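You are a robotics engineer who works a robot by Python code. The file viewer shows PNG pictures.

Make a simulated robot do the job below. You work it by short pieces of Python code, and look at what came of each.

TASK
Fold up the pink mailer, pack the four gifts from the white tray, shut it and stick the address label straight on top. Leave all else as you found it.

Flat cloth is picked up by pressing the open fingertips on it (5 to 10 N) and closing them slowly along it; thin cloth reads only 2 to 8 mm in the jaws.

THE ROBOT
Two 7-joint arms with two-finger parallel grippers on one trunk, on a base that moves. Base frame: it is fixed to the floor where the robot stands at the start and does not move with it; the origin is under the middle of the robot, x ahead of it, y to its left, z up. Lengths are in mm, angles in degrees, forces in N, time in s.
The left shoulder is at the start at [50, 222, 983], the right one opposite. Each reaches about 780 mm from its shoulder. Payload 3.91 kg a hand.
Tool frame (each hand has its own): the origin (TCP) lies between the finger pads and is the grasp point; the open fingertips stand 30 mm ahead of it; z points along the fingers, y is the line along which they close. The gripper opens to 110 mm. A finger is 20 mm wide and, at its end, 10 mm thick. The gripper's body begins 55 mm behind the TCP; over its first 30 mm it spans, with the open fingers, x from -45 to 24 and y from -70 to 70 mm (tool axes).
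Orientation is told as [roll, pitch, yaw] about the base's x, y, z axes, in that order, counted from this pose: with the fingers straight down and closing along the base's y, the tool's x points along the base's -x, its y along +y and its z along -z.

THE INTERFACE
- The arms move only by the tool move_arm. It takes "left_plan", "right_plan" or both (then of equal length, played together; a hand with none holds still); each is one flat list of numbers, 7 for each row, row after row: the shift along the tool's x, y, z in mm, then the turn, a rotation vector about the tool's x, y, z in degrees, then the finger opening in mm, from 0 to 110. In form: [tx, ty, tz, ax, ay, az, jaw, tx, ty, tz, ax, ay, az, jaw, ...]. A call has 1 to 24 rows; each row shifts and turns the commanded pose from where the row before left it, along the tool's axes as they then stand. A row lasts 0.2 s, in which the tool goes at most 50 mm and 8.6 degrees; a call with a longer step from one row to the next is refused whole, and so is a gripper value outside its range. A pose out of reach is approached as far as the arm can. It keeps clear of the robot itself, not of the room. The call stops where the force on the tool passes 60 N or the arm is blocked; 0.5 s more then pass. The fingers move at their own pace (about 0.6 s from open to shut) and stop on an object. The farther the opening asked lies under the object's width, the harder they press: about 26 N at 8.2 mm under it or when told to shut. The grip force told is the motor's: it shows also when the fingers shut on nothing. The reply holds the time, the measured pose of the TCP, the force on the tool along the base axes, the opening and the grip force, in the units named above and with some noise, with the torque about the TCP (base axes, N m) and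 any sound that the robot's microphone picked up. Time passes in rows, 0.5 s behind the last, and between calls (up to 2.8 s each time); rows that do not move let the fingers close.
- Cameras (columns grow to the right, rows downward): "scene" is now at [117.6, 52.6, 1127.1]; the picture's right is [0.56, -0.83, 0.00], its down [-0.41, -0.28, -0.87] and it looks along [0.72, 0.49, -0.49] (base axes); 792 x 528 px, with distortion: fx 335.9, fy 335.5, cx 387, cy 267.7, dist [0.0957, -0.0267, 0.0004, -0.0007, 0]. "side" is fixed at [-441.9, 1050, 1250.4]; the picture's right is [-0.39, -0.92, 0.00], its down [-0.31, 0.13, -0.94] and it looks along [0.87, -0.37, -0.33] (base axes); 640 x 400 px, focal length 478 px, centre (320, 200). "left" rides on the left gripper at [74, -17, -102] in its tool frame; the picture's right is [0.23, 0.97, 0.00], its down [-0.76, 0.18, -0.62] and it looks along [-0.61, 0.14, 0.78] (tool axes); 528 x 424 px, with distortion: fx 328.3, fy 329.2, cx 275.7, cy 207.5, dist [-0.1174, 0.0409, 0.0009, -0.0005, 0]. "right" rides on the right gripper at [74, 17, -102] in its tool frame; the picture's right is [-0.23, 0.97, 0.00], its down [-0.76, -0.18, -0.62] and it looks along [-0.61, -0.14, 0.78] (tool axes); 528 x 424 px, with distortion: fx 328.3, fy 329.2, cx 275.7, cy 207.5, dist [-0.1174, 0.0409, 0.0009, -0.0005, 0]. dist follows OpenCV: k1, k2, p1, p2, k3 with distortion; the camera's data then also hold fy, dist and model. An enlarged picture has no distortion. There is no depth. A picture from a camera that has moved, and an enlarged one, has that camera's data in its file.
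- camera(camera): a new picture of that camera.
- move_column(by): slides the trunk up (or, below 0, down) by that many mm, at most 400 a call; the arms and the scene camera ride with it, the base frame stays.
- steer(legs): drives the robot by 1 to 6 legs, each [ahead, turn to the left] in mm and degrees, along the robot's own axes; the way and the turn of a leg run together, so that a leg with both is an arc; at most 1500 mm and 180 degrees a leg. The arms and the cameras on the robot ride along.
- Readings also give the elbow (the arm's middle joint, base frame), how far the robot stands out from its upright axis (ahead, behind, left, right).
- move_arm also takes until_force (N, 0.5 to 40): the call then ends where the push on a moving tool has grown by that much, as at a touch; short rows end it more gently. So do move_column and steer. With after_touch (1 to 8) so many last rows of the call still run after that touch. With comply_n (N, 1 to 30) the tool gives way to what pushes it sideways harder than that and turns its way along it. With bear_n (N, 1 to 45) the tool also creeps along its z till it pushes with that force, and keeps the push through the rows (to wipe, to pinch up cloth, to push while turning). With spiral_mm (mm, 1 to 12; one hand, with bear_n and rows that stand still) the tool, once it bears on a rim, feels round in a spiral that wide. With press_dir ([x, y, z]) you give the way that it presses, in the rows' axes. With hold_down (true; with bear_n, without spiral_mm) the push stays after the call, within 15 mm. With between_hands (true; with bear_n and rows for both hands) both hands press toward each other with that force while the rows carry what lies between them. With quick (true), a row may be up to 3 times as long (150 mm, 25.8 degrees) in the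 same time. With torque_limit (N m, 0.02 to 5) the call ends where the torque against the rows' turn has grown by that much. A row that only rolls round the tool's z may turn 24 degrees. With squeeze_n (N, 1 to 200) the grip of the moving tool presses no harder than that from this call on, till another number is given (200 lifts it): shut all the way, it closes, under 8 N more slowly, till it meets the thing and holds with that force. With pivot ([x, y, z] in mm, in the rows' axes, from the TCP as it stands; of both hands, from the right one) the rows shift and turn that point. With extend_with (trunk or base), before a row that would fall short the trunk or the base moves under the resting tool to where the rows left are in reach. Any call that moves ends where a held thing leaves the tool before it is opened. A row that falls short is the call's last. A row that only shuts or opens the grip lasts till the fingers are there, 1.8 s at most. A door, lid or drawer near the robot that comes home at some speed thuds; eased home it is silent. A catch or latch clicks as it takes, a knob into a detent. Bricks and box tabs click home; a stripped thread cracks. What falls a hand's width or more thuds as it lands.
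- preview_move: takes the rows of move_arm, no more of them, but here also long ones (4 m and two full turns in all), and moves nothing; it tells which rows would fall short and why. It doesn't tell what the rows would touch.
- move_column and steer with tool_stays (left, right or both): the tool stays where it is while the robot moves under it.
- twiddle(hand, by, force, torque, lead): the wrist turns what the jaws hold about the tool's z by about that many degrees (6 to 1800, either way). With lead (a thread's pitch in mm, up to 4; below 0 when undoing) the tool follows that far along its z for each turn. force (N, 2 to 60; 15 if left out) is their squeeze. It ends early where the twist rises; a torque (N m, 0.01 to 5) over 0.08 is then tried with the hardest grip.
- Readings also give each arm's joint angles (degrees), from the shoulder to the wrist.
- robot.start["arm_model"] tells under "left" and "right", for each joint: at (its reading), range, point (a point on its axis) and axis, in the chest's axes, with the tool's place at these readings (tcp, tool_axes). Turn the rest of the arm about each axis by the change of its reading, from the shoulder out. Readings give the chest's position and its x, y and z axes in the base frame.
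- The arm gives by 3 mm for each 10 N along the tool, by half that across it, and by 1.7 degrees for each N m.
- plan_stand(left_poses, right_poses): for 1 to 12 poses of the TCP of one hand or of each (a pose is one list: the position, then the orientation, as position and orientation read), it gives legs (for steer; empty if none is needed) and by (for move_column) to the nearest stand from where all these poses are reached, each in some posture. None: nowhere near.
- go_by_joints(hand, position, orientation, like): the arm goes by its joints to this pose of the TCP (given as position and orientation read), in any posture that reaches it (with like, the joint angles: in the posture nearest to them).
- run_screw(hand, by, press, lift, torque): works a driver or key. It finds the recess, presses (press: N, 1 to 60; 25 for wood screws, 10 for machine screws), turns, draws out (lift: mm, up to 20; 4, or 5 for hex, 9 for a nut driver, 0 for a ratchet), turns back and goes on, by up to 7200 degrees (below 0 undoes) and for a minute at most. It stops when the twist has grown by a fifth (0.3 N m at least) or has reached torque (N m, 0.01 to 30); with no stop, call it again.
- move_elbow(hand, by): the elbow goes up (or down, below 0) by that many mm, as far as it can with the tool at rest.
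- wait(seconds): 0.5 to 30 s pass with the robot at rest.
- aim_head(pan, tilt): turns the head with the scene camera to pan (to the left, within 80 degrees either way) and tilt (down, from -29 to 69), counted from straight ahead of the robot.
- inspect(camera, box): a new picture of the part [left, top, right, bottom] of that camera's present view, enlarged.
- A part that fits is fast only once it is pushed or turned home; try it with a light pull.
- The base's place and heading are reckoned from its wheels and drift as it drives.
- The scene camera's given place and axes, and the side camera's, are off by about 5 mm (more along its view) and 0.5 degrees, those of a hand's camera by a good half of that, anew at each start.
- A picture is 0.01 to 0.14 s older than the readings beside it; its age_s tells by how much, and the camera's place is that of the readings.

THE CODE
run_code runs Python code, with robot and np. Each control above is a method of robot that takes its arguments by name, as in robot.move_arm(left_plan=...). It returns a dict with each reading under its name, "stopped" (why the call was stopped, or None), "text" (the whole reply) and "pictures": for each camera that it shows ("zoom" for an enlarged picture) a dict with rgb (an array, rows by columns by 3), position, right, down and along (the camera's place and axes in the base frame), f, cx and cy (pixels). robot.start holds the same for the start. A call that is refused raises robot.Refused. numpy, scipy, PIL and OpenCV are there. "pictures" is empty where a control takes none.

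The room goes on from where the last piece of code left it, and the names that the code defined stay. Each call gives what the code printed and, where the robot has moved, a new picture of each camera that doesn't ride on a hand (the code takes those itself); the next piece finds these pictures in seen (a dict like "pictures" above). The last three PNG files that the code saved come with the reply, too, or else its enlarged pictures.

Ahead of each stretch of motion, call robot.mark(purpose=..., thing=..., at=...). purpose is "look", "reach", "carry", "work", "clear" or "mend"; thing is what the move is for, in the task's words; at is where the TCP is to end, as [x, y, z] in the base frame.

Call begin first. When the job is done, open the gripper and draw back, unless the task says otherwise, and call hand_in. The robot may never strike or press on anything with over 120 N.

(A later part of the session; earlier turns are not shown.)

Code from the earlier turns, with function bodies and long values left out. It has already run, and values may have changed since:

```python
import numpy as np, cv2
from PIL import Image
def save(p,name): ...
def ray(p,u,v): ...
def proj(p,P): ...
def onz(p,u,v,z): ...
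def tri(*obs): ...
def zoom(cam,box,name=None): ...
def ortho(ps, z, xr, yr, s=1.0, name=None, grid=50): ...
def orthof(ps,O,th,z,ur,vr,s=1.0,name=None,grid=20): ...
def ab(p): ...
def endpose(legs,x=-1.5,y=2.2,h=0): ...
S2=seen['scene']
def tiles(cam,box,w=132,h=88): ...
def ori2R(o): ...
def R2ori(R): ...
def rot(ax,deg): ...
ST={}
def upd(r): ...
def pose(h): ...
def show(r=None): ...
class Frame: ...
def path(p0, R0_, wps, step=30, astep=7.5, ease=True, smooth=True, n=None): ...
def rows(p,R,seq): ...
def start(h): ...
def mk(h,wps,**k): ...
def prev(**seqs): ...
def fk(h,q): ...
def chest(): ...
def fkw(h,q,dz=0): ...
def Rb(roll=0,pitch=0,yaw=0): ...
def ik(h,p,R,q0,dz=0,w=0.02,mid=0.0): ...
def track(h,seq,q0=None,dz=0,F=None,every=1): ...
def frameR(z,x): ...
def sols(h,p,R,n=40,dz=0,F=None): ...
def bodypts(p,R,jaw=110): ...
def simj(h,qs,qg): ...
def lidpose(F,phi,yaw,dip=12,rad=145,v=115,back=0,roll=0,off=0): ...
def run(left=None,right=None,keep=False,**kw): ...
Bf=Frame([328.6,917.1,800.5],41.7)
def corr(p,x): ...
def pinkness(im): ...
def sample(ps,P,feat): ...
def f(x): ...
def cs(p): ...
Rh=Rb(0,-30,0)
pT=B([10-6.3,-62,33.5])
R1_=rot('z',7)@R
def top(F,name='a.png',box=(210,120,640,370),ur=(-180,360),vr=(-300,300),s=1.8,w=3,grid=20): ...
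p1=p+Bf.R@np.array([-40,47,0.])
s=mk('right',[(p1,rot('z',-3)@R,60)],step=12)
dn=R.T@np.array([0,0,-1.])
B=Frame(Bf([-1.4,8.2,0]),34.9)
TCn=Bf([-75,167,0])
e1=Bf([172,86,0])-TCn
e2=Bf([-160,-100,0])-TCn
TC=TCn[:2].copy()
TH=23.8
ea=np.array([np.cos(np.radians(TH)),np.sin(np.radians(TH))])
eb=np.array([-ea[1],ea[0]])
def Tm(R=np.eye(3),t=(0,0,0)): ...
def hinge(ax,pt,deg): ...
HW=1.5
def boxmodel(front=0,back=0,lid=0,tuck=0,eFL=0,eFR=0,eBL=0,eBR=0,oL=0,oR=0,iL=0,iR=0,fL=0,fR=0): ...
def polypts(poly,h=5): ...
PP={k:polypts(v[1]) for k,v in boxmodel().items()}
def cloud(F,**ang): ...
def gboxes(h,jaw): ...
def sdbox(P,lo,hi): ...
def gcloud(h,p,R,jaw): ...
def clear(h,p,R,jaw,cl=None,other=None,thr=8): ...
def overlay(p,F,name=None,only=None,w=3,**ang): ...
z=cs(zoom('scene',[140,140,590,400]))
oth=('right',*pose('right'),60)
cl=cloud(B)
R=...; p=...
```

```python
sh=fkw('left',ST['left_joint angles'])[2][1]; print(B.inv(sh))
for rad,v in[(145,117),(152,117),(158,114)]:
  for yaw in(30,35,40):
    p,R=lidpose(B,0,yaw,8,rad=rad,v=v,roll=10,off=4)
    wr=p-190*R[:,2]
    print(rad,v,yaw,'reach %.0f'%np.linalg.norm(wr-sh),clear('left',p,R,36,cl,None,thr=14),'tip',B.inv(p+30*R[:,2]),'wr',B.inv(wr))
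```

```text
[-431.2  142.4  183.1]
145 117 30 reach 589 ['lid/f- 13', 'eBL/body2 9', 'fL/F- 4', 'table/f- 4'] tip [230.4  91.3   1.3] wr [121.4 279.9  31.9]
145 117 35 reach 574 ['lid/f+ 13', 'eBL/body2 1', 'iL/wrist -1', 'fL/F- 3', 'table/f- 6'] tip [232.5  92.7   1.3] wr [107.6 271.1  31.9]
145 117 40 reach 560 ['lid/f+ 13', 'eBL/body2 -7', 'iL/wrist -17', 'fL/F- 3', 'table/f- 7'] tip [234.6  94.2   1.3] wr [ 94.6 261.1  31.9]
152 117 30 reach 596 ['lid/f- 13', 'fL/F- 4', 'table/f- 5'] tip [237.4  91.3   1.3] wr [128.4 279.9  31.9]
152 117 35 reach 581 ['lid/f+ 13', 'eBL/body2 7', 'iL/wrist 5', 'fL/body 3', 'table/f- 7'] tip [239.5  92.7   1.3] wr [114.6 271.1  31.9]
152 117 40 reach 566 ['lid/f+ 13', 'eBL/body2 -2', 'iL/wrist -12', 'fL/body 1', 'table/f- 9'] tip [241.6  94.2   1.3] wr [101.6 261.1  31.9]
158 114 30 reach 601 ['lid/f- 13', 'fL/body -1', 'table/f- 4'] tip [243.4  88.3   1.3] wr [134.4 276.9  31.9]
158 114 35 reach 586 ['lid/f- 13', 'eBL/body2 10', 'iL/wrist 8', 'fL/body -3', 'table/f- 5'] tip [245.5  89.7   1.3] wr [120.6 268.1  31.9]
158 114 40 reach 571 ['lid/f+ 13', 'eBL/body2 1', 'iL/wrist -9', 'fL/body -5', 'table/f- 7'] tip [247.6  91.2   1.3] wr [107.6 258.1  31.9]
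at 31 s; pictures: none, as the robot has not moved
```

```python
robot.mark(purpose="reach",thing="pink mailer lid",at=list(B([220,125,2])))
r=robot.steer(legs=[[0,-10]],tool_stays='right'); show(r); print(ST['robot x, y, heading'])
z=cs(zoom('scene',[70,140,520,420])); overlay(z,B,'a.png')
sh=fkw('left',ST['left_joint angles'])[2][1]; print(B.inv(sh))
for rad,v in[(148,120),(148,128),(153,128)]:
  for yaw in(20,25,30):
    p,R=lidpose(B,0,yaw,6,rad=rad,v=v,roll=6,off=1)
    wr=p-190*R[:,2]
    print(rad,v,yaw,'reach %.0f'%np.linalg.norm(wr-sh),clear('left',p,R,24,cl,None,thr=16),'tip',B.inv(p+30*R[:,2]),'wr',B.inv(wr),ik('left',p,R,[70,30,-70,40,152,-58,150])[0].round(0))
```

```text
stopped: None
left B [-92.5 282.8 207.3] oriB [ 0.1 -0.2 -4.4] F [ 0.2  0.1 -0.6] M [0.04, -0.03, -0.01] jaw 109.9 0.1 q [-0.4, 118.0, 20.9, 102.9, 122.4, -101.2, 21.7]
right B [-34.1 -28.3  33.8] oriB [ -0.1 -29.6   5.6] F [-0.7 -4.5 12.6] M [0.04, -0.05, -0.08] jaw 59.9 0.1 q [106.5, 1.1, -102.2, 100.4, -105.9, 75.7, -86.7]
t 33.3 chest [-7.5, 590.8, 983.5]
[-5.5, 591.0, 30.4]
[-392.7  134.3  183.2]
148 120 20 reach 593 ['lid/f+ 7', 'fL/F- 4', 'table/f+ 10', 'table/f- 3'] tip [228.7  92.   -0.6] wr [153.9 297.6  22.4] [ 71.  24. -66.   8. 158. -81. 158.]
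148 120 25 reach 577 ['lid/f+ 7', 'fL/F- 4', 'table/f+ 10', 'table/f- 4'] tip [231.1  93.   -0.6] wr [138.6 291.3  22.4] [ 67.  33. -66.  29. 160. -66. 161.]
148 120 30 reach 561 ['lid/f+ 7', 'eBL/body2 12', 'iL/wrist 16', 'fL/F- 4', 'table/f+ 10', 'table/f- 5'] tip [233.4  94.2  -0.6] wr [124.  283.6  22.4] [ 63.  39. -66.  42. 161. -55. 162.]
148 128 20 reach 595 ['lid/f+ 7', 'fL/F- 5', 'table/f+ 12', 'table/f- 11'] tip [228.7 100.   -0.6] wr [153.9 305.6  22.4] [ 71.  25. -66.   8. 158. -81. 158.]
148 128 25 reach 579 ['lid/f+ 7', 'fL/F- 5', 'table/f+ 12', 'table/f- 11'] tip [231.1 101.   -0.6] wr [138.6 299.3  22.4] [ 67.  33. -66.  27. 160. -68. 160.]
148 128 30 reach 564 ['lid/f+ 7', 'eBL/body2 16', 'fL/F- 5', 'table/f+ 12', 'table/f- 13'] tip [233.4 102.2  -0.6] wr [124.  291.6  22.4] [ 64.  39. -66.  40. 161. -56. 162.]
153 128 20 reach 599 ['lid/f+ 7', 'fL/F- 5', 'table/f+ 12', 'table/f- 12'] tip [233.7 100.   -0.6] wr [158.9 305.6  22.4] [ 72.  24. -66.   8. 157. -80. 158.]
153 128 25 reach 584 ['lid/f+ 7', 'fL/F- 5', 'table/f+ 13', 'table/f- 12'] tip [236.1 101.   -0.6] wr [143.6 299.3  22.4] [ 68.  30. -66.  20. 159. -71. 160.]
153 128 30 reach 568 ['lid/f+ 7', 'fL/F- 5', 'table/f+ 13', 'table/f- 14'] tip [238.4 102.2  -0.6] wr [129.  291.6  22.4] [ 64.  37. -65.  37. 161. -58. 161.]
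at 33 s; pictures: scene, side, a.png
```

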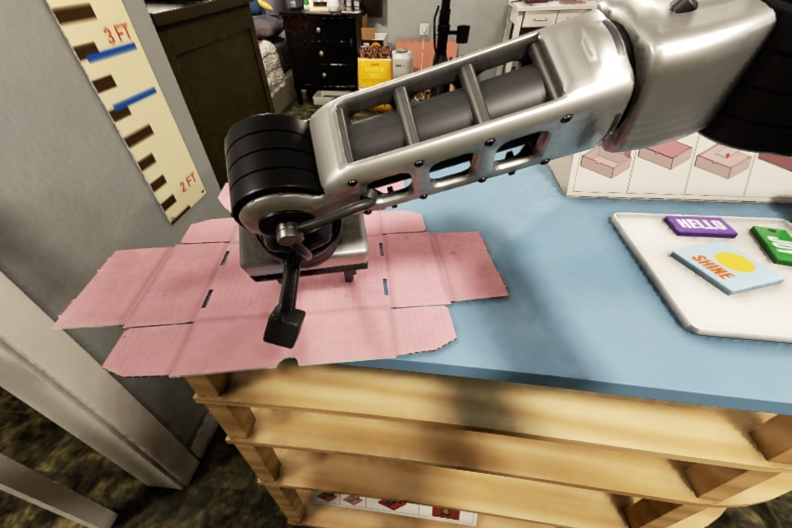

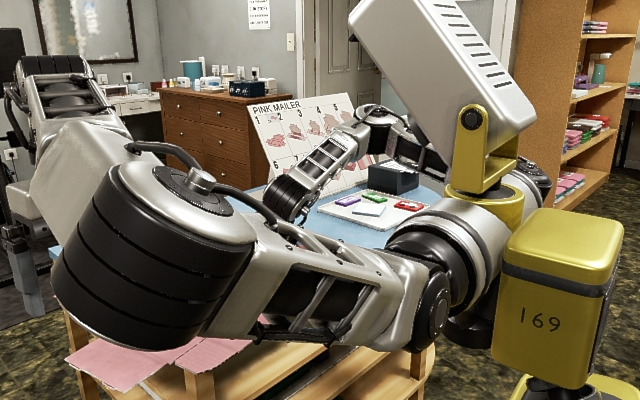

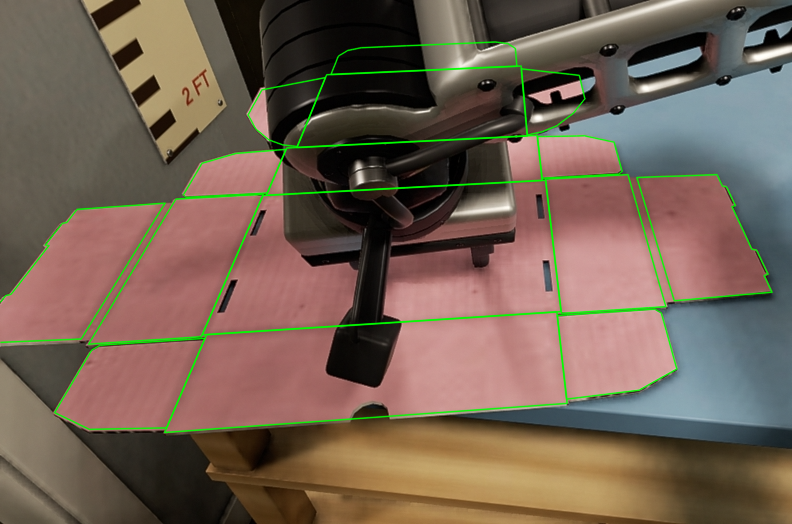

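```python
qs=np.array(ST['left_joint angles'])
for qg in ([72,62,-66,88,138,-68,100],[72,58,-64,85,140,-66,115]):
    qg=np.array(qg,float); p,R,pts=fkw('left',qg); print(qg,B.inv(p),(B.R.T@R).T.round(2).tolist()); simj('left',qs,qg)
pre=[lidpose(B,0,40,16,rad=150,v=126,back=78,roll=6,off=-3),lidpose(B,0,34,10,rad=150,v=126,back=45,roll=6,off=0),lidpose(B,0,30,6,rad=150,v=126,roll=6,off=1)]
s=path(p,R,[(pre[0][0]+[0,0,35]-8*pre[0][1][:,2],pre[0][1],50),(*pre[0],50),(*pre[1],50),(*pre[2],30)],step=35)
track('left',s,qg)
oth=('right',*pose('right'),60)
for i,(a,b,j) in enumerate(s): print(i,clear('left',a,b,j,cl,oth))
```

```text
[ 72.  62. -66.  88. 138. -68. 100.] [43.1 89.2 91.8] [[-0.19, -0.45, 0.87], [-0.98, 0.07, -0.18], [0.02, -0.89, -0.46]]
0.0 tcp [-27. 132.] 1007.0 maxb [  9. 206.] minz 977.0 wr [-28. 131.] 1197.0 elb [-303.  188.] 1130.0
0.1 tcp [-27. 147.] 990.0 maxb [-13. 239.] minz 950.0 wr [-41. 174.] 1178.0 elb [-318.  200.] 1103.0
0.2 tcp [-22. 155.] 971.0 maxb [-29. 259.] minz 922.0 wr [-49. 208.] 1151.0 elb [-327.  210.] 1073.0
0.3 tcp [-11. 155.] 951.0 maxb [-37. 265.] minz 894.0 wr [-50. 233.] 1120.0 elb [-328.  218.] 1043.0
0.4 tcp [  5. 148.] 932.0 maxb [-35. 258.] minz 871.0 wr [-43. 247.] 1087.0 elb [-321.  223.] 1014.0
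0.5 tcp [ 26. 133.] 916.0 maxb [-26. 240.] minz 853.0 wr [-27. 250.] 1055.0 elb [-307.  226.] 988.0
0.6 tcp [ 50. 110.] 903.0 maxb [-10. 212.] minz 843.0 wr [ -5. 243.] 1027.0 elb [-287.  225.] 967.0
0.7 tcp [76. 81.] 895.0 maxb [  8. 178.] minz 839.0 wr [ 22. 227.] 1004.0 elb [-262.  223.] 951.0
0.8 tcp [101.  46.] 891.0 maxb [156. 144.] minz 842.0 wr [ 51. 201.] 989.0 elb [-233.  217.] 941.0
0.9 tcp [124.   8.] 890.0 maxb [180. 110.] minz 849.0 wr [ 80. 169.] 980.0 elb [-203.  209.] 939.0
1.0 tcp [144. -33.] 892.0 maxb [200.  71.] minz 858.0 wr [107. 132.] 979.0 elb [-172.  198.] 944.0
[ 72.  58. -64.  85. 140. -66. 115.] [ 60.3  69.  111.3] [[0.06, -0.37, 0.93], [-1.0, -0.06, 0.04], [0.04, -0.93, -0.38]]
0.0 tcp [-27. 132.] 1007.0 maxb [  9. 206.] minz 977.0 wr [-28. 131.] 1197.0 elb [-303.  188.] 1130.0
0.1 tcp [-26. 147.] 991.0 maxb [-15. 240.] minz 950.0 wr [-41. 176.] 1178.0 elb [-318.  201.] 1101.0
0.2 tcp [-19. 155.] 972.0 maxb [-32. 259.] minz 921.0 wr [-49. 212.] 1151.0 elb [-326.  211.] 1070.0
0.3 tcp [ -6. 154.] 953.0 maxb [-39. 263.] minz 895.0 wr [-49. 237.] 1118.0 elb [-326.  219.] 1038.0
0.4 tcp [ 13. 146.] 935.0 maxb [-37. 253.] minz 874.0 wr [-40. 252.] 1084.0 elb [-317.  224.] 1007.0
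0.5 tcp [ 36. 130.] 921.0 maxb [-26. 231.] minz 860.0 wr [-23. 254.] 1052.0 elb [-301.  226.] 980.0
0.6 tcp [ 63. 106.] 910.0 maxb [ -9. 200.] minz 854.0 wr [  2. 246.] 1023.0 elb [-279.  225.] 958.0
0.7 tcp [91. 75.] 905.0 maxb [140. 177.] minz 856.0 wr [ 32. 227.] 1002.0 elb [-251.  220.] 942.0
0.8 tcp [119.  37.] 903.0 maxb [166. 145.] minz 865.0 wr [ 64. 199.] 988.0 elb [-220.  213.] 933.0
0.9 tcp [144.  -4.] 906.0 maxb [190. 105.] minz 878.0 wr [ 95. 163.] 982.0 elb [-187.  202.] 932.0
1.0 tcp [165. -49.] 912.0 maxb [208.  61.] minz 888.0 wr [123. 122.] 983.0 elb [-154.  188.] 939.0
0 [ 71.  58. -63.  83. 141. -66. 116.] err 0 0 elb [-208.  364.  137.] wr [ 56. 257. 179.]
1 [ 71.  59. -63.  79. 143. -67. 119.] err 0 0 elb [-211.  366.  135.] wr [ 62. 278. 173.]
2 [ 70.  59. -62.  76. 145. -67. 123.] err 0 0 elb [-212.  367.  134.] wr [ 66. 296. 166.]
3 [ 69.  59. -62.  73. 146. -66. 127.] err 0 0 elb [-214.  367.  132.] wr [ 68. 312. 160.]
4 [ 68.  59. -61.  71. 147. -65. 131.] err 0 0 elb [-215.  368.  131.] wr [ 70. 324. 153.]
5 [ 68.  60. -61.  69. 148. -63. 136.] err 0 0 elb [-217.  369.  129.] wr [ 70. 334. 147.]
6 [ 67.  60. -61.  68. 149. -60. 141.] err 0 0 elb [-219.  370.  128.] wr [ 68. 341. 141.]
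7 [ 66.  60. -62.  68. 149. -58. 146.] err 0 0 elb [-221.  372.  127.] wr [ 66. 345. 135.]
8 [ 66.  61. -62.  69. 150. -54. 152.] err 0 0 elb [-224.  373.  126.] wr [ 64. 346. 130.]
9 [ 65.  62. -63.  70. 149. -50. 158.] err 0 0 elb [-227.  375.  126.] wr [ 60. 345. 124.]
10 [ 65.  62. -65.  72. 149. -46. 165.] err 0 0 elb [-230.  378.  126.] wr [ 57. 341. 119.]
11 [ 65.  63. -67.  73. 148. -41. 172.] err 0 0 elb [-232.  380.  128.] wr [ 53. 335. 113.]
12 [ 70.  64. -76.  74. 155. -36. 172.] err 0 0 elb [-231.  381.  137.] wr [ 51. 328. 101.]
13 [ 65.  60. -73.  70. 158. -37. 166.] err 0 0 elb [-222.  370.  118.] wr [ 59. 324.  67.]
14 [ 63.  52. -69.  58. 161. -46. 163.] err 0 0 elb [-196.  343.   99.] wr [ 86. 319.  46.]
15 [ 63.  43. -67.  46. 162. -53. 162.] err 0 0 elb [-170.  308.   87.] wr [113. 303.  30.]
16 [ 64.  38. -65.  39. 161. -56. 162.] err 0 0 elb [-156.  286.   83.] wr [126. 290.  22.]
0 []
1 []
2 []
3 []
4 []
5 ['WALL/wrist 22']
6 ['WALL/wrist 11']
7 ['WALL/wrist 4']
8 ['WALL/wrist 0']
9 ['WALL/wrist 0']
10 ['WALL/wrist 4']
11 ['WALL/wrist 10']
12 ['WALL/wrist 17']
13 ['iL/body2 7', 'WALL/wrist 21']
14 ['WALL/wrist 23']
15 ['fL/F- 7']
16 ['fL/F- 7']
at 33 s; pictures: none, as the robot has not moved
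```

```python
for uv in [(228,450),(235,440),(247,425),(262,398)]: print(ab(onz(cs(S2),*uv,0)))
def tp(F,u,v,w,yaw,dip,roll=0):
    p,R=lidpose(F,0,yaw,dip,roll=roll); return F([u,v,w]),R
G=tp(B,95,165,120,25,35,45)
qg,e,a=ik('left',*G,[72,58,-64,80,140,-60,120]); print(qg,e,a); simj('left',qs,qg)
wps=[(*tp(B,185,176,62,33,35,14),80),(*tp(B,198,172,8,33,30,8),70),(*tp(B,209,148,3,31,14,6),44),(*lidpose(B,0,30,6,rad=150,v=126,roll=6,off=1),28)]
s=path(*G,wps,step=30)
track('left',s,qg)
for i,(a,b,j) in enumerate(s): print(i,j,clear('left',a,b,j,cl,oth))
```

```text
[ 56.  325.4]
[ 85.2 322.9]
[132.8 314.5]
[221.7 319. ]
[ 81.9  67.5 -70.5  85.3 125.5 -62.3 160.4] 0.00436958704606032 0.0027479276595763252
0.0 tcp [-27. 132.] 1007.0 maxb [  9. 206.] minz 977.0 wr [-28. 131.] 1197.0 elb [-303.  188.] 1130.0
0.1 tcp [-25. 153.] 995.0 maxb [-23. 244.] minz 956.0 wr [-44. 174.] 1183.0 elb [-321.  199.] 1105.0
0.2 tcp [-19. 168.] 980.0 maxb [-49. 266.] minz 932.0 wr [-55. 210.] 1162.0 elb [-331.  208.] 1078.0
0.3 tcp [ -7. 176.] 963.0 maxb [-65. 270.] minz 909.0 wr [-59. 236.] 1135.0 elb [-334.  216.] 1050.0
0.4 tcp [ 11. 177.] 946.0 maxb [-68. 261.] minz 890.0 wr [-54. 254.] 1107.0 elb [-329.  221.] 1024.0
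0.5 tcp [ 35. 170.] 932.0 maxb [ 68. 260.] minz 878.0 wr [-42. 261.] 1080.0 elb [-317.  225.] 1000.0
0.6 tcp [ 62. 156.] 920.0 maxb [ 81. 262.] minz 875.0 wr [-21. 259.] 1056.0 elb [-298.  226.] 981.0
0.7 tcp [ 92. 136.] 913.0 maxb [ 98. 251.] minz 879.0 wr [  4. 249.] 1039.0 elb [-275.  225.] 968.0
0.8 tcp [123. 111.] 911.0 maxb [115. 229.] minz 880.0 wr [ 33. 230.] 1028.0 elb [-248.  222.] 962.0
0.9 tcp [153.  82.] 914.0 maxb [131. 199.] minz 872.0 wr [ 62. 206.] 1025.0 elb [-220.  216.] 963.0
1.0 tcp [180.  52.] 920.0 maxb [145. 165.] minz 870.0 wr [ 89. 177.] 1029.0 elb [-193.  209.] 972.0
0 [ 82.  65. -71.  81. 125. -62. 162.] err 0 0 elb [-231.  385.  171.] wr [ 42. 308. 226.]
1 [ 83.  61. -72.  74. 125. -62. 166.] err 0 0 elb [-214.  372.  169.] wr [ 65. 311. 216.]
2 [ 82.  58. -73.  68. 125. -61. 170.] err 0 0 elb [-200.  361.  165.] wr [ 82. 312. 201.]
3 [ 87.  56. -85.  64. 132. -56. 172.] err 0 0 elb [-190.  353.  176.] wr [ 95. 310. 184.]
4 [ 90.  54. -95.  61. 141. -51. 172.] err 0 0 elb [-183.  347.  182.] wr [102. 307. 161.]
5 [ 84.  52. -92.  57. 146. -49. 169.] err 0 0 elb [-178.  340.  160.] wr [107. 310. 118.]
6 [ 79.  50. -89.  54. 151. -50. 167.] err 0 0 elb [-174.  333.  144.] wr [110. 312.  94.]
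7 [ 74.  48. -83.  51. 156. -51. 165.] err 0 0 elb [-172.  327.  128.] wr [112. 313.  74.]
8 [ 70.  46. -78.  49. 160. -51. 163.] err 0 0 elb [-169.  319.  112.] wr [113. 308.  54.]
9 [ 66.  42. -72.  43. 164. -54. 161.] err 0 0 elb [-161.  301.   95.] wr [121. 298.  33.]
10 [ 65.  39. -68.  39. 164. -56. 161.] err 0 0 elb [-156.  287.   86.] wr [126. 290.  22.]
0 80 []
1 80 []
2 80 []
3 80 []
4 70 []
5 70 ['WALL/wrist 25']
6 44 ['fL/f+ 4', 'WALL/wrist 21']
7 44 ['fL/f+ 7', 'WALL/wrist 21']
8 44 []
9 28 ['lid/f+ 7', 'fL/F- 6']
10 28 ['fL/F- 6']
at 33 s; pictures: none, as the robot has not moved
```

```python
G=tp(B,100,168,115,25,35,62)
qg,e,a=ik('left',*G,[75,62,-68,82,130,-62,140]); print(qg,e,a)
robot.mark(purpose="reach",thing="pink mailer lid",at=list(B([220,126,2])))
r=robot.go_by_joints(hand='left',position=[round(float(x),1) for x in G[0]],orientation=[round(float(x),2) for x in R2ori(G[1])],like=[round(float(x),1) for x in qg]); show(r)
wps=[(*tp(B,185,176,60,33,35,28),80),(*tp(B,198,172,8,33,30,16),70),(*tp(B,209,148,3,31,14,9),44),(*lidpose(B,0,30,6,rad=150,v=126,roll=6,off=1),28)]
s=mk('left',wps,step=30); prev(left=s)
Lp=robot.camera(camera='left')['pictures']['left']; overlay(Lp,B,'a.png');
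```

```text
[ 79.3  66.5 -67.6  83.7 124.5 -63.3 142.7] 0.0006594165427727865 0.0004214067046831672
stopped: None
left B [100.1 168.4 114.9] oriB [ 17.9  52.8 137.1] F [ 0.6  0.1 -1.3] M [0.01, 0.0, 0.03] jaw 109.9 0.0 q [77.2, 66.0, -64.5, 83.4, 123.2, -64.2, 143.2]
right B [-33.6 -27.9  34.1] oriB [ -0.1 -29.7   5.9] F [ 0.2 -4.3 11.4] M [0.0, -0.13, -0.06] jaw 60.1 0.0 q [106.6, 1.1, -102.3, 100.4, -105.9, 75.4, -86.9]
t 37.2 chest [-7.5, 590.8, 983.5]
{'left': 13} every row is in reach
at 37 s; pictures: scene, side, a.png
```

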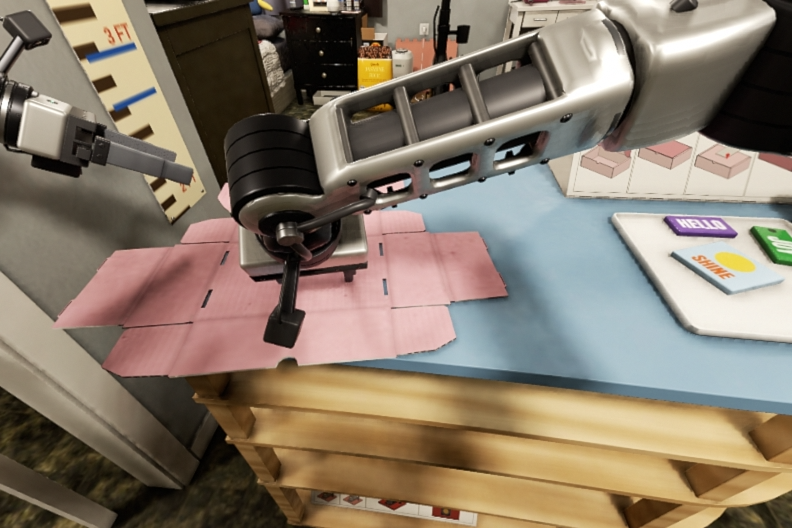

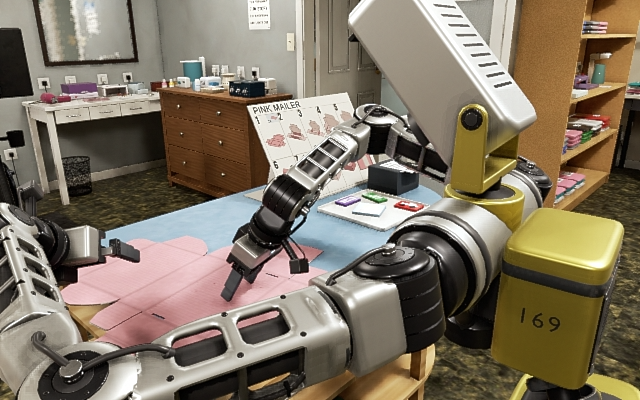

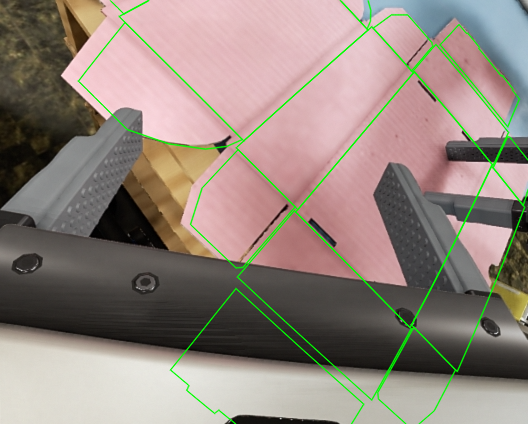

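```python
wps=[(*tp(B,185,182,60,33,35,28),80),(*tp(B,197,177,8,33,30,16),80),(*tp(B,209,151,3,31,14,9),64),(*lidpose(B,0,30,6,rad=150,v=128,roll=6,off=1),34)]
s=mk('left',wps,step=28)
for i,(a,b,j) in enumerate(s): print(i,j,clear('left',a,b,j,cl,oth,thr=12))
r=run(left=s)
Lp=robot.camera(camera='left')['pictures']['left']; overlay(Lp,B,'a.png');
```

```text
0 80 []
1 80 []
2 80 []
3 80 []
4 80 []
5 80 []
6 80 ['WALL/wrist 22']
7 64 ['fL/f+ 9', 'WALL/wrist 18']
8 64 ['WALL/wrist 16']
9 64 ['WALL/wrist 19']
10 34 ['fL/f+ 6']
11 34 ['lid/f+ 10', 'fL/F- 9']
12 34 ['lid/f+ 12', 'fL/F- 10']
stopped: None
  > left joints allow a turn about the tool's z of: [340.0, -10.0]
left B [219.5 126.2   2.2] oriB [  83.8    9.5 -151.2] F [-0.1  0.6 -0.1] M [0.02, -0.04, -0.05] jaw 33.9 0.0 q [60.3, 36.5, -53.9, 39.2, 149.7, -58.2, 165.1]
right B [-33.6 -27.9  34.2] oriB [ -0.1 -29.7   5.9] F [-0.7 -3.4 11.3] M [-0.02, -0.06, -0.09] jaw 60.1 0.1 q [106.6, 1.1, -102.3, 100.4, -105.9, 75.4, -86.9]
t 40.1 chest [-7.5, 590.8, 983.4]
at 40 s; pictures: scene, side, a.png
```

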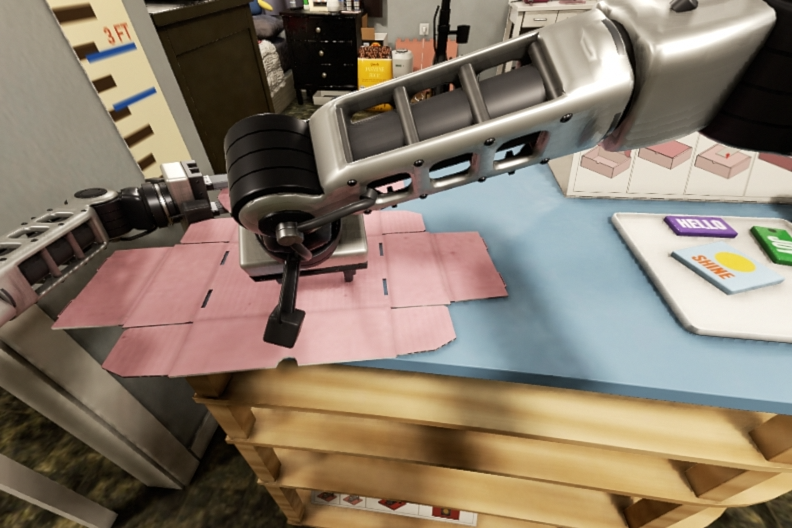

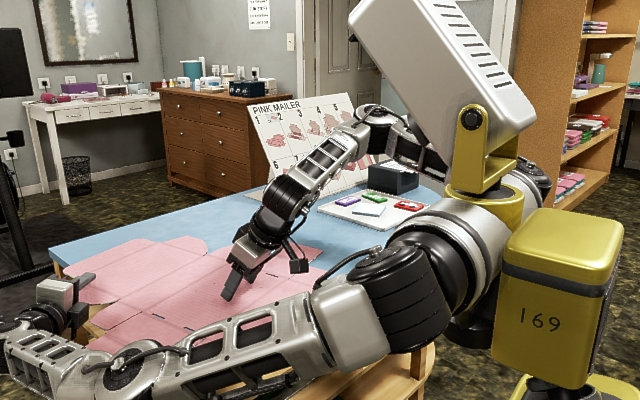

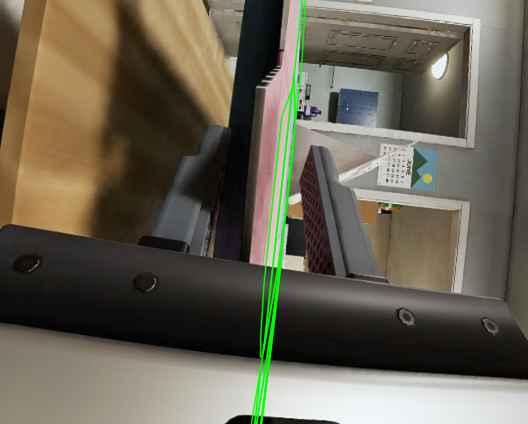

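```python
def lidarc(ph): 
    k=min(ph/80,1); return lidpose(B,ph,30-17*k,6*(1-k)+1*k,rad=150,v=127,roll=6*(1-min(ph/25,1)),off=0)
for ph in (20,50,70,90,105,118):
    print(ph,clear('left',*lidarc(ph),9,{k:v for k,v in cloud(B,back=ph).items() if k not in('lid','fL')},oth,thr=15),'R:',clear(*oth,{k:v for k,v in cloud(B,back=ph).items() if k!='base'},thr=25))
phs=[0,2,6]+list(np.arange(13,112,7.3))+[114,116]
s=[(*lidarc(ph),16 if i<1 else 9) for i,ph in enumerate(phs)]
prev(left=s)
```

```text
20 [] R: ['table/f+ 3', 'table/f- 3']
50 [] R: ['table/f+ 3', 'table/f- 3']
70 [] R: ['table/f+ 3', 'table/f- 3']
90 [] R: ['table/f+ 3', 'table/f- 3']
105 [] R: ['table/f+ 3', 'table/f- 3']
118 [] R: ['tuck/wrist 23', 'table/f+ 3', 'table/f- 3']
{'left': 19} every row is in reach
at 40 s; pictures: scene, side
```

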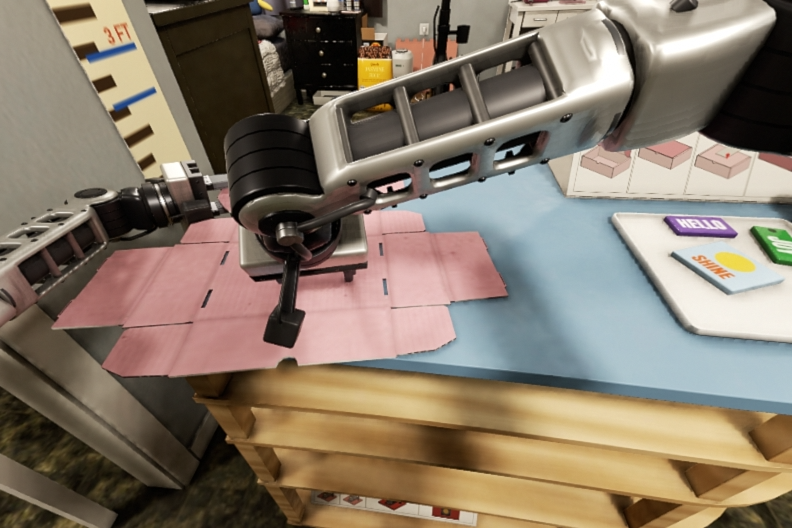

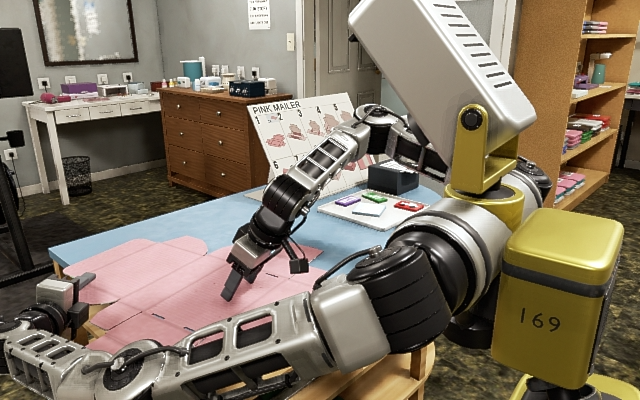

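```python
robot.mark(purpose="work",thing="pink mailer back wall",at=list(lidarc(116)[0]))
r=run(left=s)
Lp=robot.camera(camera='left')['pictures']['left']; overlay(Lp,B,'a.png',back=116);
z=cs(zoom('scene',[70,20,520,400])); overlay(z,B,'b.png',back=116);
z=zoom('side',[20,110,340,350]); overlay(z,B,'c.png',back=116);
```

```text
stopped: None
  > left joints allow a turn about the tool's z of: [270.0, -100.0]
left B [  5.2 127.8 133.4] oriB [-115.9   60.4  -27.8] F [ 1.6 -0.3  0.3] M [-0.02, -0.03, 0.02] jaw 10.3 0.5 q [28.8, 39.6, -1.9, 85.1, 141.2, -87.0, 86.6]
right B [-34.2 -27.1  34. ] oriB [  0.  -29.6   6.2] F [-1.  -1.8 11.7] M [-0.01, -0.07, 0.14] jaw 60.3 0.0 q [106.7, 1.1, -102.2, 100.5, -105.9, 75.2, -87.2]
t 44.4 chest [-7.5, 590.9, 983.2]
at 44 s; pictures: scene, side, a.png, b.png, c.png
```

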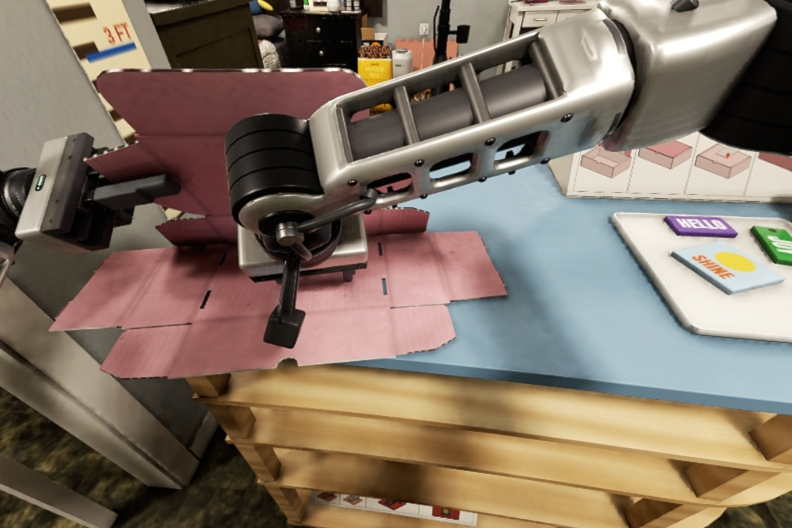

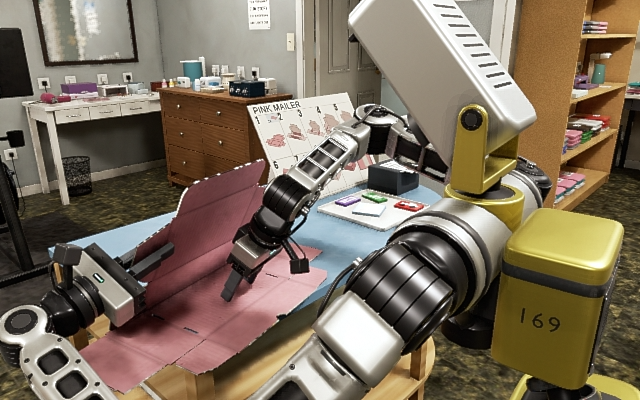

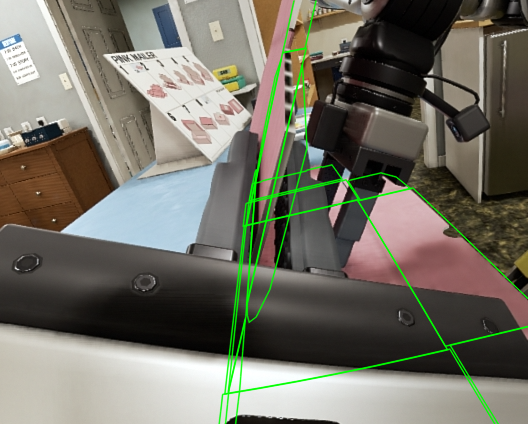

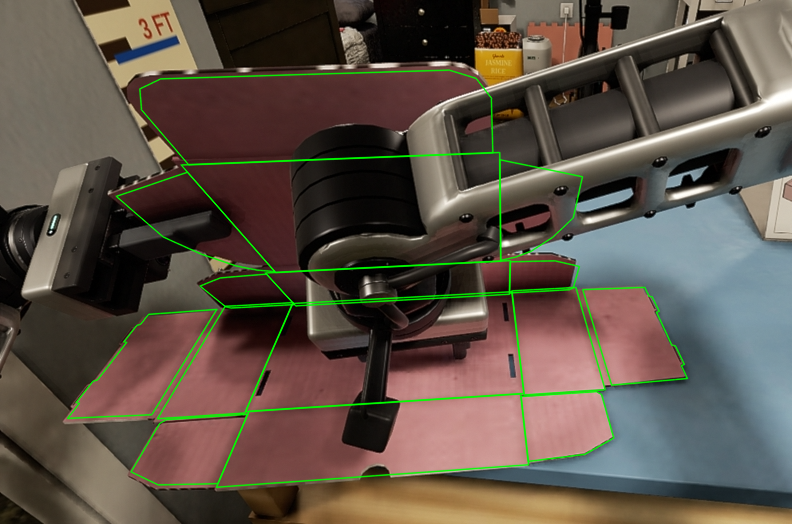

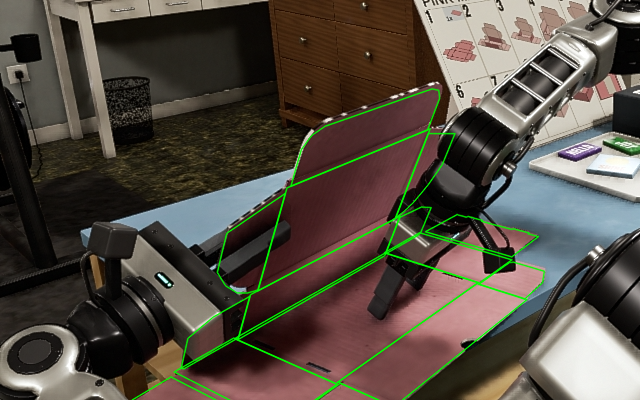

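```python
print(B.inv(ST['left_elbow']))
s=[(*lidarc(ph),j) for ph,j in[(114,30),(108,50),(101,70),(94,80),(90,80)]]
r=run(left=s)
Lp=robot.camera(camera='left')['pictures']['left']; overlay(Lp,B,'a.png',back=90);
z=cs(zoom('scene',[70,20,520,400])); overlay(z,B,'b.png',back=90);
z=zoom('side',[20,110,340,350]); overlay(z,B,'c.png',back=90);
```

```text
[-248.7  313.3   -8.3]
stopped: None
  > left joints allow a turn about the tool's z of: [290.0, -70.0]
left B [ 68.3 128.2 151.7] oriB [178.1  77.1 -90.9] F [0.5 0.2 0.5] M [0.03, 0.02, 0.07] jaw 80.4 0.5 q [41.7, 39.8, -11.9, 72.0, 141.4, -83.1, 109.9]
right B [-34.2 -27.1  34. ] oriB [  0.  -29.6   6.2] F [-0.6 -2.6 12.3] M [-0.01, -0.04, 0.11] jaw 60.3 0.0 q [106.7, 1.1, -102.2, 100.5, -105.9, 75.2, -87.2]
t 45.8 chest [-7.6, 590.9, 983.2]
at 46 s; pictures: scene, side, a.png, b.png, c.png
```

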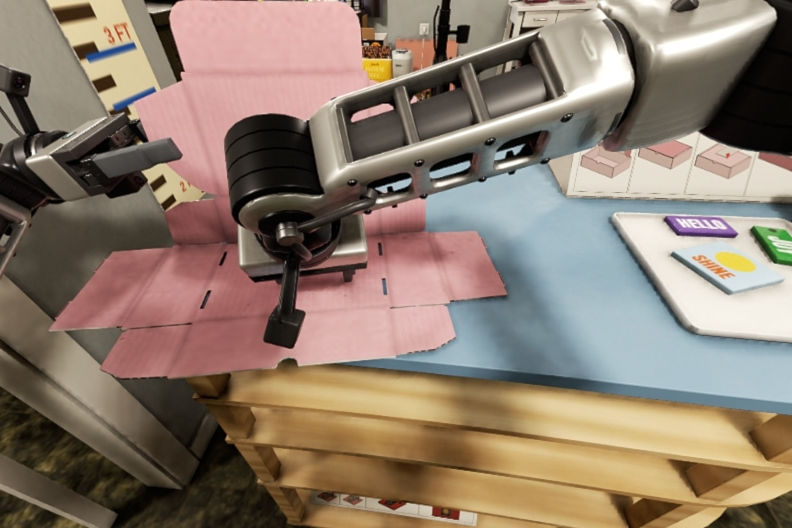

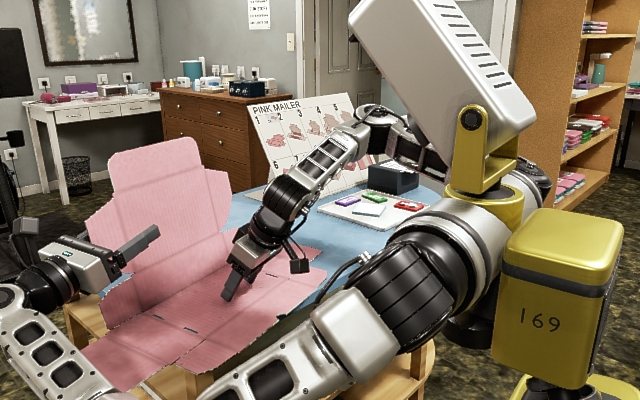

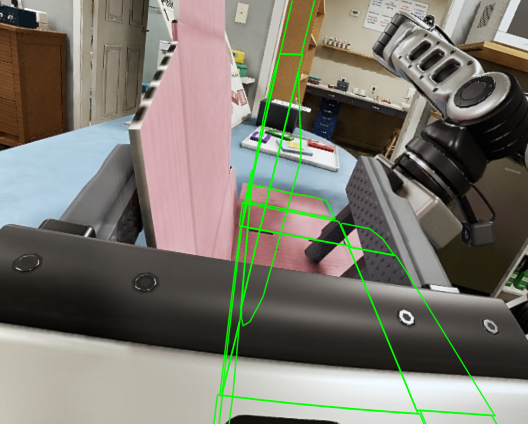

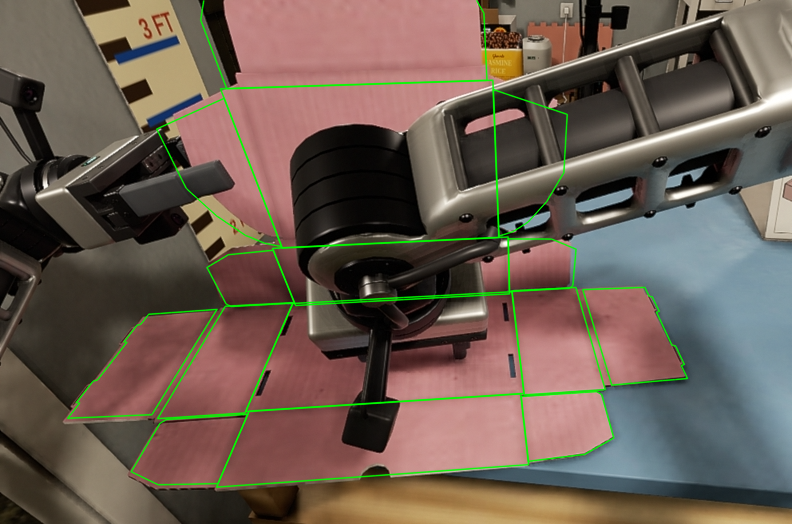

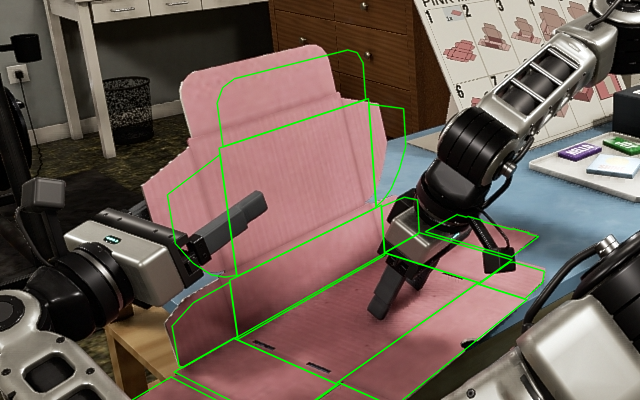

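```python
zl=zoom('left',[90,0,330,280]); overlay(zl,B,'a.png',back=80,lid=-5,only=['back','lid','tuck','eBL','fL']);
z=cs(zoom('scene',[110,0,290,260])); overlay(z,B,'b.png',back=80,lid=-5);
z=zoom('side',[60,120,260,350]); overlay(z,B,'c.png',back=80,lid=-5);
```

```text
at 46 s; pictures: a.png, b.png, c.png
```

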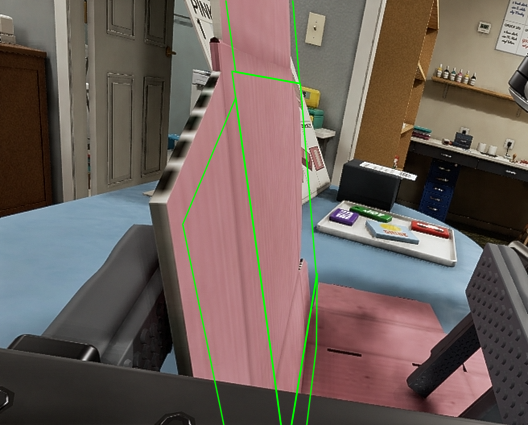

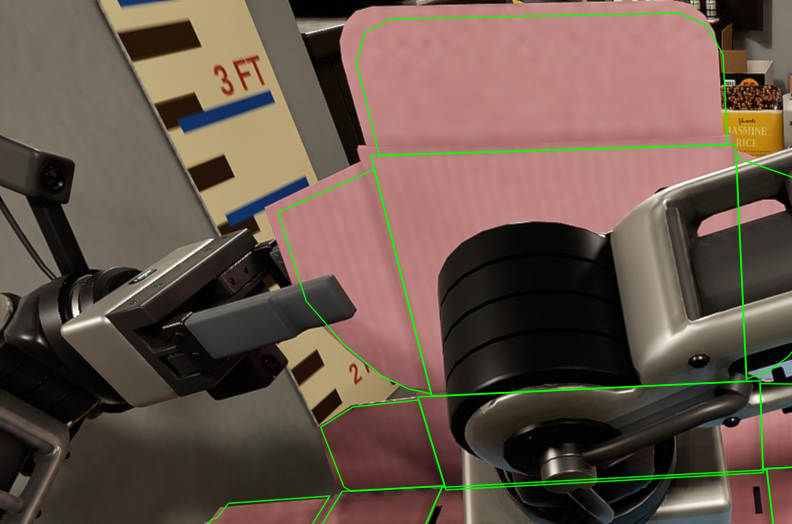

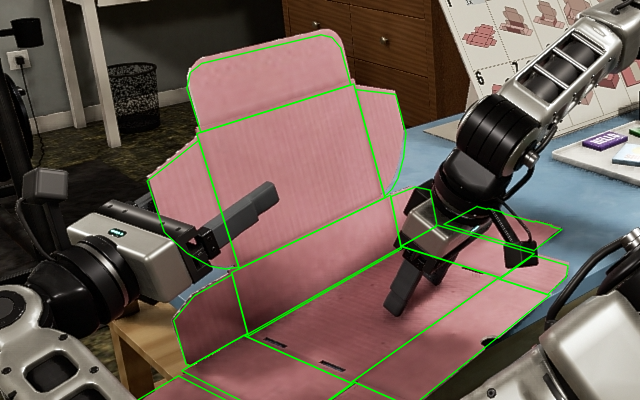

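```python
p,R=pose('right'); tipl=np.array([9,0,29.]); tipw=p+R@tipl
def tilt(d):
    S=rot(R[:,1],-d)@R; return tipw-S@tipl,S
print(R2ori(B.R.T@tilt(15)[1]))
sR=[(*tilt(d),60) for d in(3,7.5,12,15)]
oth=('right',*tilt(15),60)
print('R:',clear(*oth,{k:v for k,v in cloud(B,back=133).items() if k!='base'},thr=30))
for ph in (120,133): print(ph,clear('left',*lidarc(ph),12,{k:v for k,v in cloud(B,back=ph).items() if k not in('lid','fL')},oth,thr=25))
prev(right=sR)
s=[(*lidarc(ph),j) for ph,j in[(92,40),(96,12),(103,10),(110,10),(117,10),(124,10),(130,10),(133,10)]]
prev(left=s); track('left',s,every=3);
```

```text
[  0.  -44.6   6.2]
R: ['front/f+ 27', 'lid/body 11', 'tuck/wrist 8', 'fR/body 11', 'table/f+ 3', 'table/f- 3', 'table/F+ 28', 'table/F- 28']
120 []
133 ['oL/body 14', 'iL/wrist 11']
{'right': 4} every row is in reach
{'left': 8} every row is in reach
0 [ 40.  39. -11.  73. 141. -83. 108.] err 0 0 elb [-213.  307.   19.] wr [ 62. 312. 107.]
3 [ 31.  39.  -3.  83. 140. -86.  94.] err 0 0 elb [-240.  309.   -5.] wr [ 29. 312.  99.]
6 [ 22.  36.   5.  90. 137. -92.  75.] err 0 0 elb [-269.  303.  -30.] wr [ -2. 312.  79.]
7 [ 21.  36.   6.  91. 137. -93.  73.] err 0 0 elb [-274.  302.  -33.] wr [ -6. 312.  75.]
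at 46 s; pictures: scene, side
```

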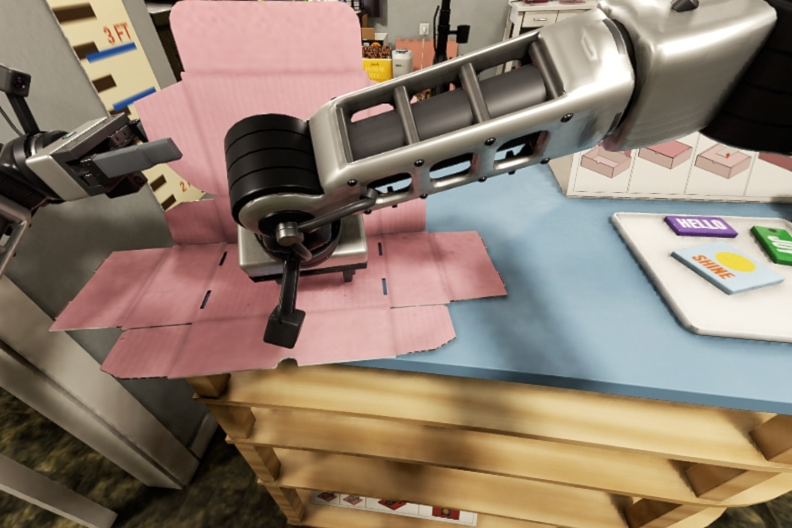

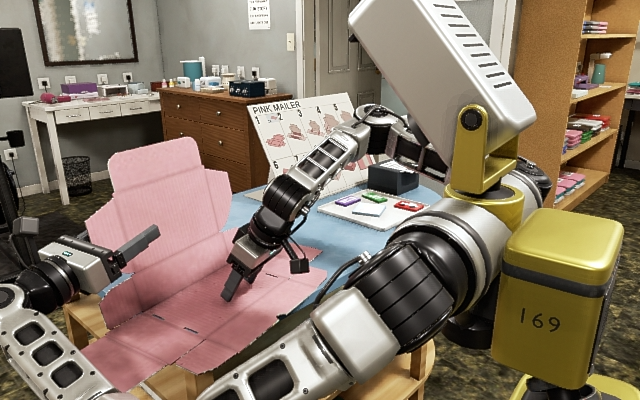

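```python
robot.mark(purpose="work",thing="pink mailer back wall",at=list(lidarc(133)[0]))
dn=tilt(8)[1].T@np.array([0,0,-1.])
r=run(right=sR,bear_n=12,press_dir=[round(float(x),3) for x in dn],hold_down=True)
def lidarc(ph): return lidpose(B,ph,13-6*np.clip((ph-90)/40,0,1),1,rad=150,v=127)
s=[(*lidarc(ph),j) for ph,j in[(92,40),(96,12),(103,10),(110,10),(117,10),(124,10),(130,10),(133,10),(133,10),(130,20),(123,40),(116,60),(109,80),(102,90),(95,90),(91,90)]]
r=run(left=s)
Lp=robot.camera(camera='left')['pictures']['left']; overlay(Lp,B,'a.png',back=90);
z=cs(zoom('scene',[70,0,520,400])); overlay(z,B,'b.png',back=90);
z=zoom('side',[20,110,340,350]); overlay(z,B,'c.png',back=90);
```

```text
stopped: None
  > right joints allow a turn about the tool's z of: [280.0, -120.0]
left B [ 67.7 128.3 150.8] oriB [178.6  77.1 -90.4] F [1.4 0.6 0.1] M [0.02, 0.0, 0.05] jaw 80.3 0.2 q [41.5, 39.8, -11.8, 72.1, 141.3, -83.0, 109.8]
right B [-41.2 -28.5  31.7] oriB [ -0.  -44.9   6. ] F [-0.9 -0.8  9. ] M [0.15, -0.07, 0.07] jaw 60.4 0.1 q [108.5, -0.8, -107.6, 110.1, -123.5, 77.7, -70.5]
t 47.0 chest [-7.5, 591.1, 983.2]
stopped: None
  > left joints allow a turn about the tool's z of: [290.0, -70.0]
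left B [ 68.1 126.  150. ] oriB [-174.5   77.1  -83.8] F [ 0.7 -0.7  0. ] M [0.0, 0.01, -0.01] jaw 90.5 0.5 q [42.0, 40.0, -12.6, 71.7, 141.9, -83.4, 107.8]
right B [-41.2 -28.4  31.7] oriB [ -0.  -44.9   6. ] F [-2.8 -0.6 10.8] M [0.1, -0.05, 0.05] jaw 60.4 0.0 q [108.5, -0.8, -107.5, 110.1, -123.5, 77.7, -70.6]
t 50.6 chest [-8.2, 590.2, 983.1]
at 51 s; pictures: scene, side, a.png, b.png, c.png
```

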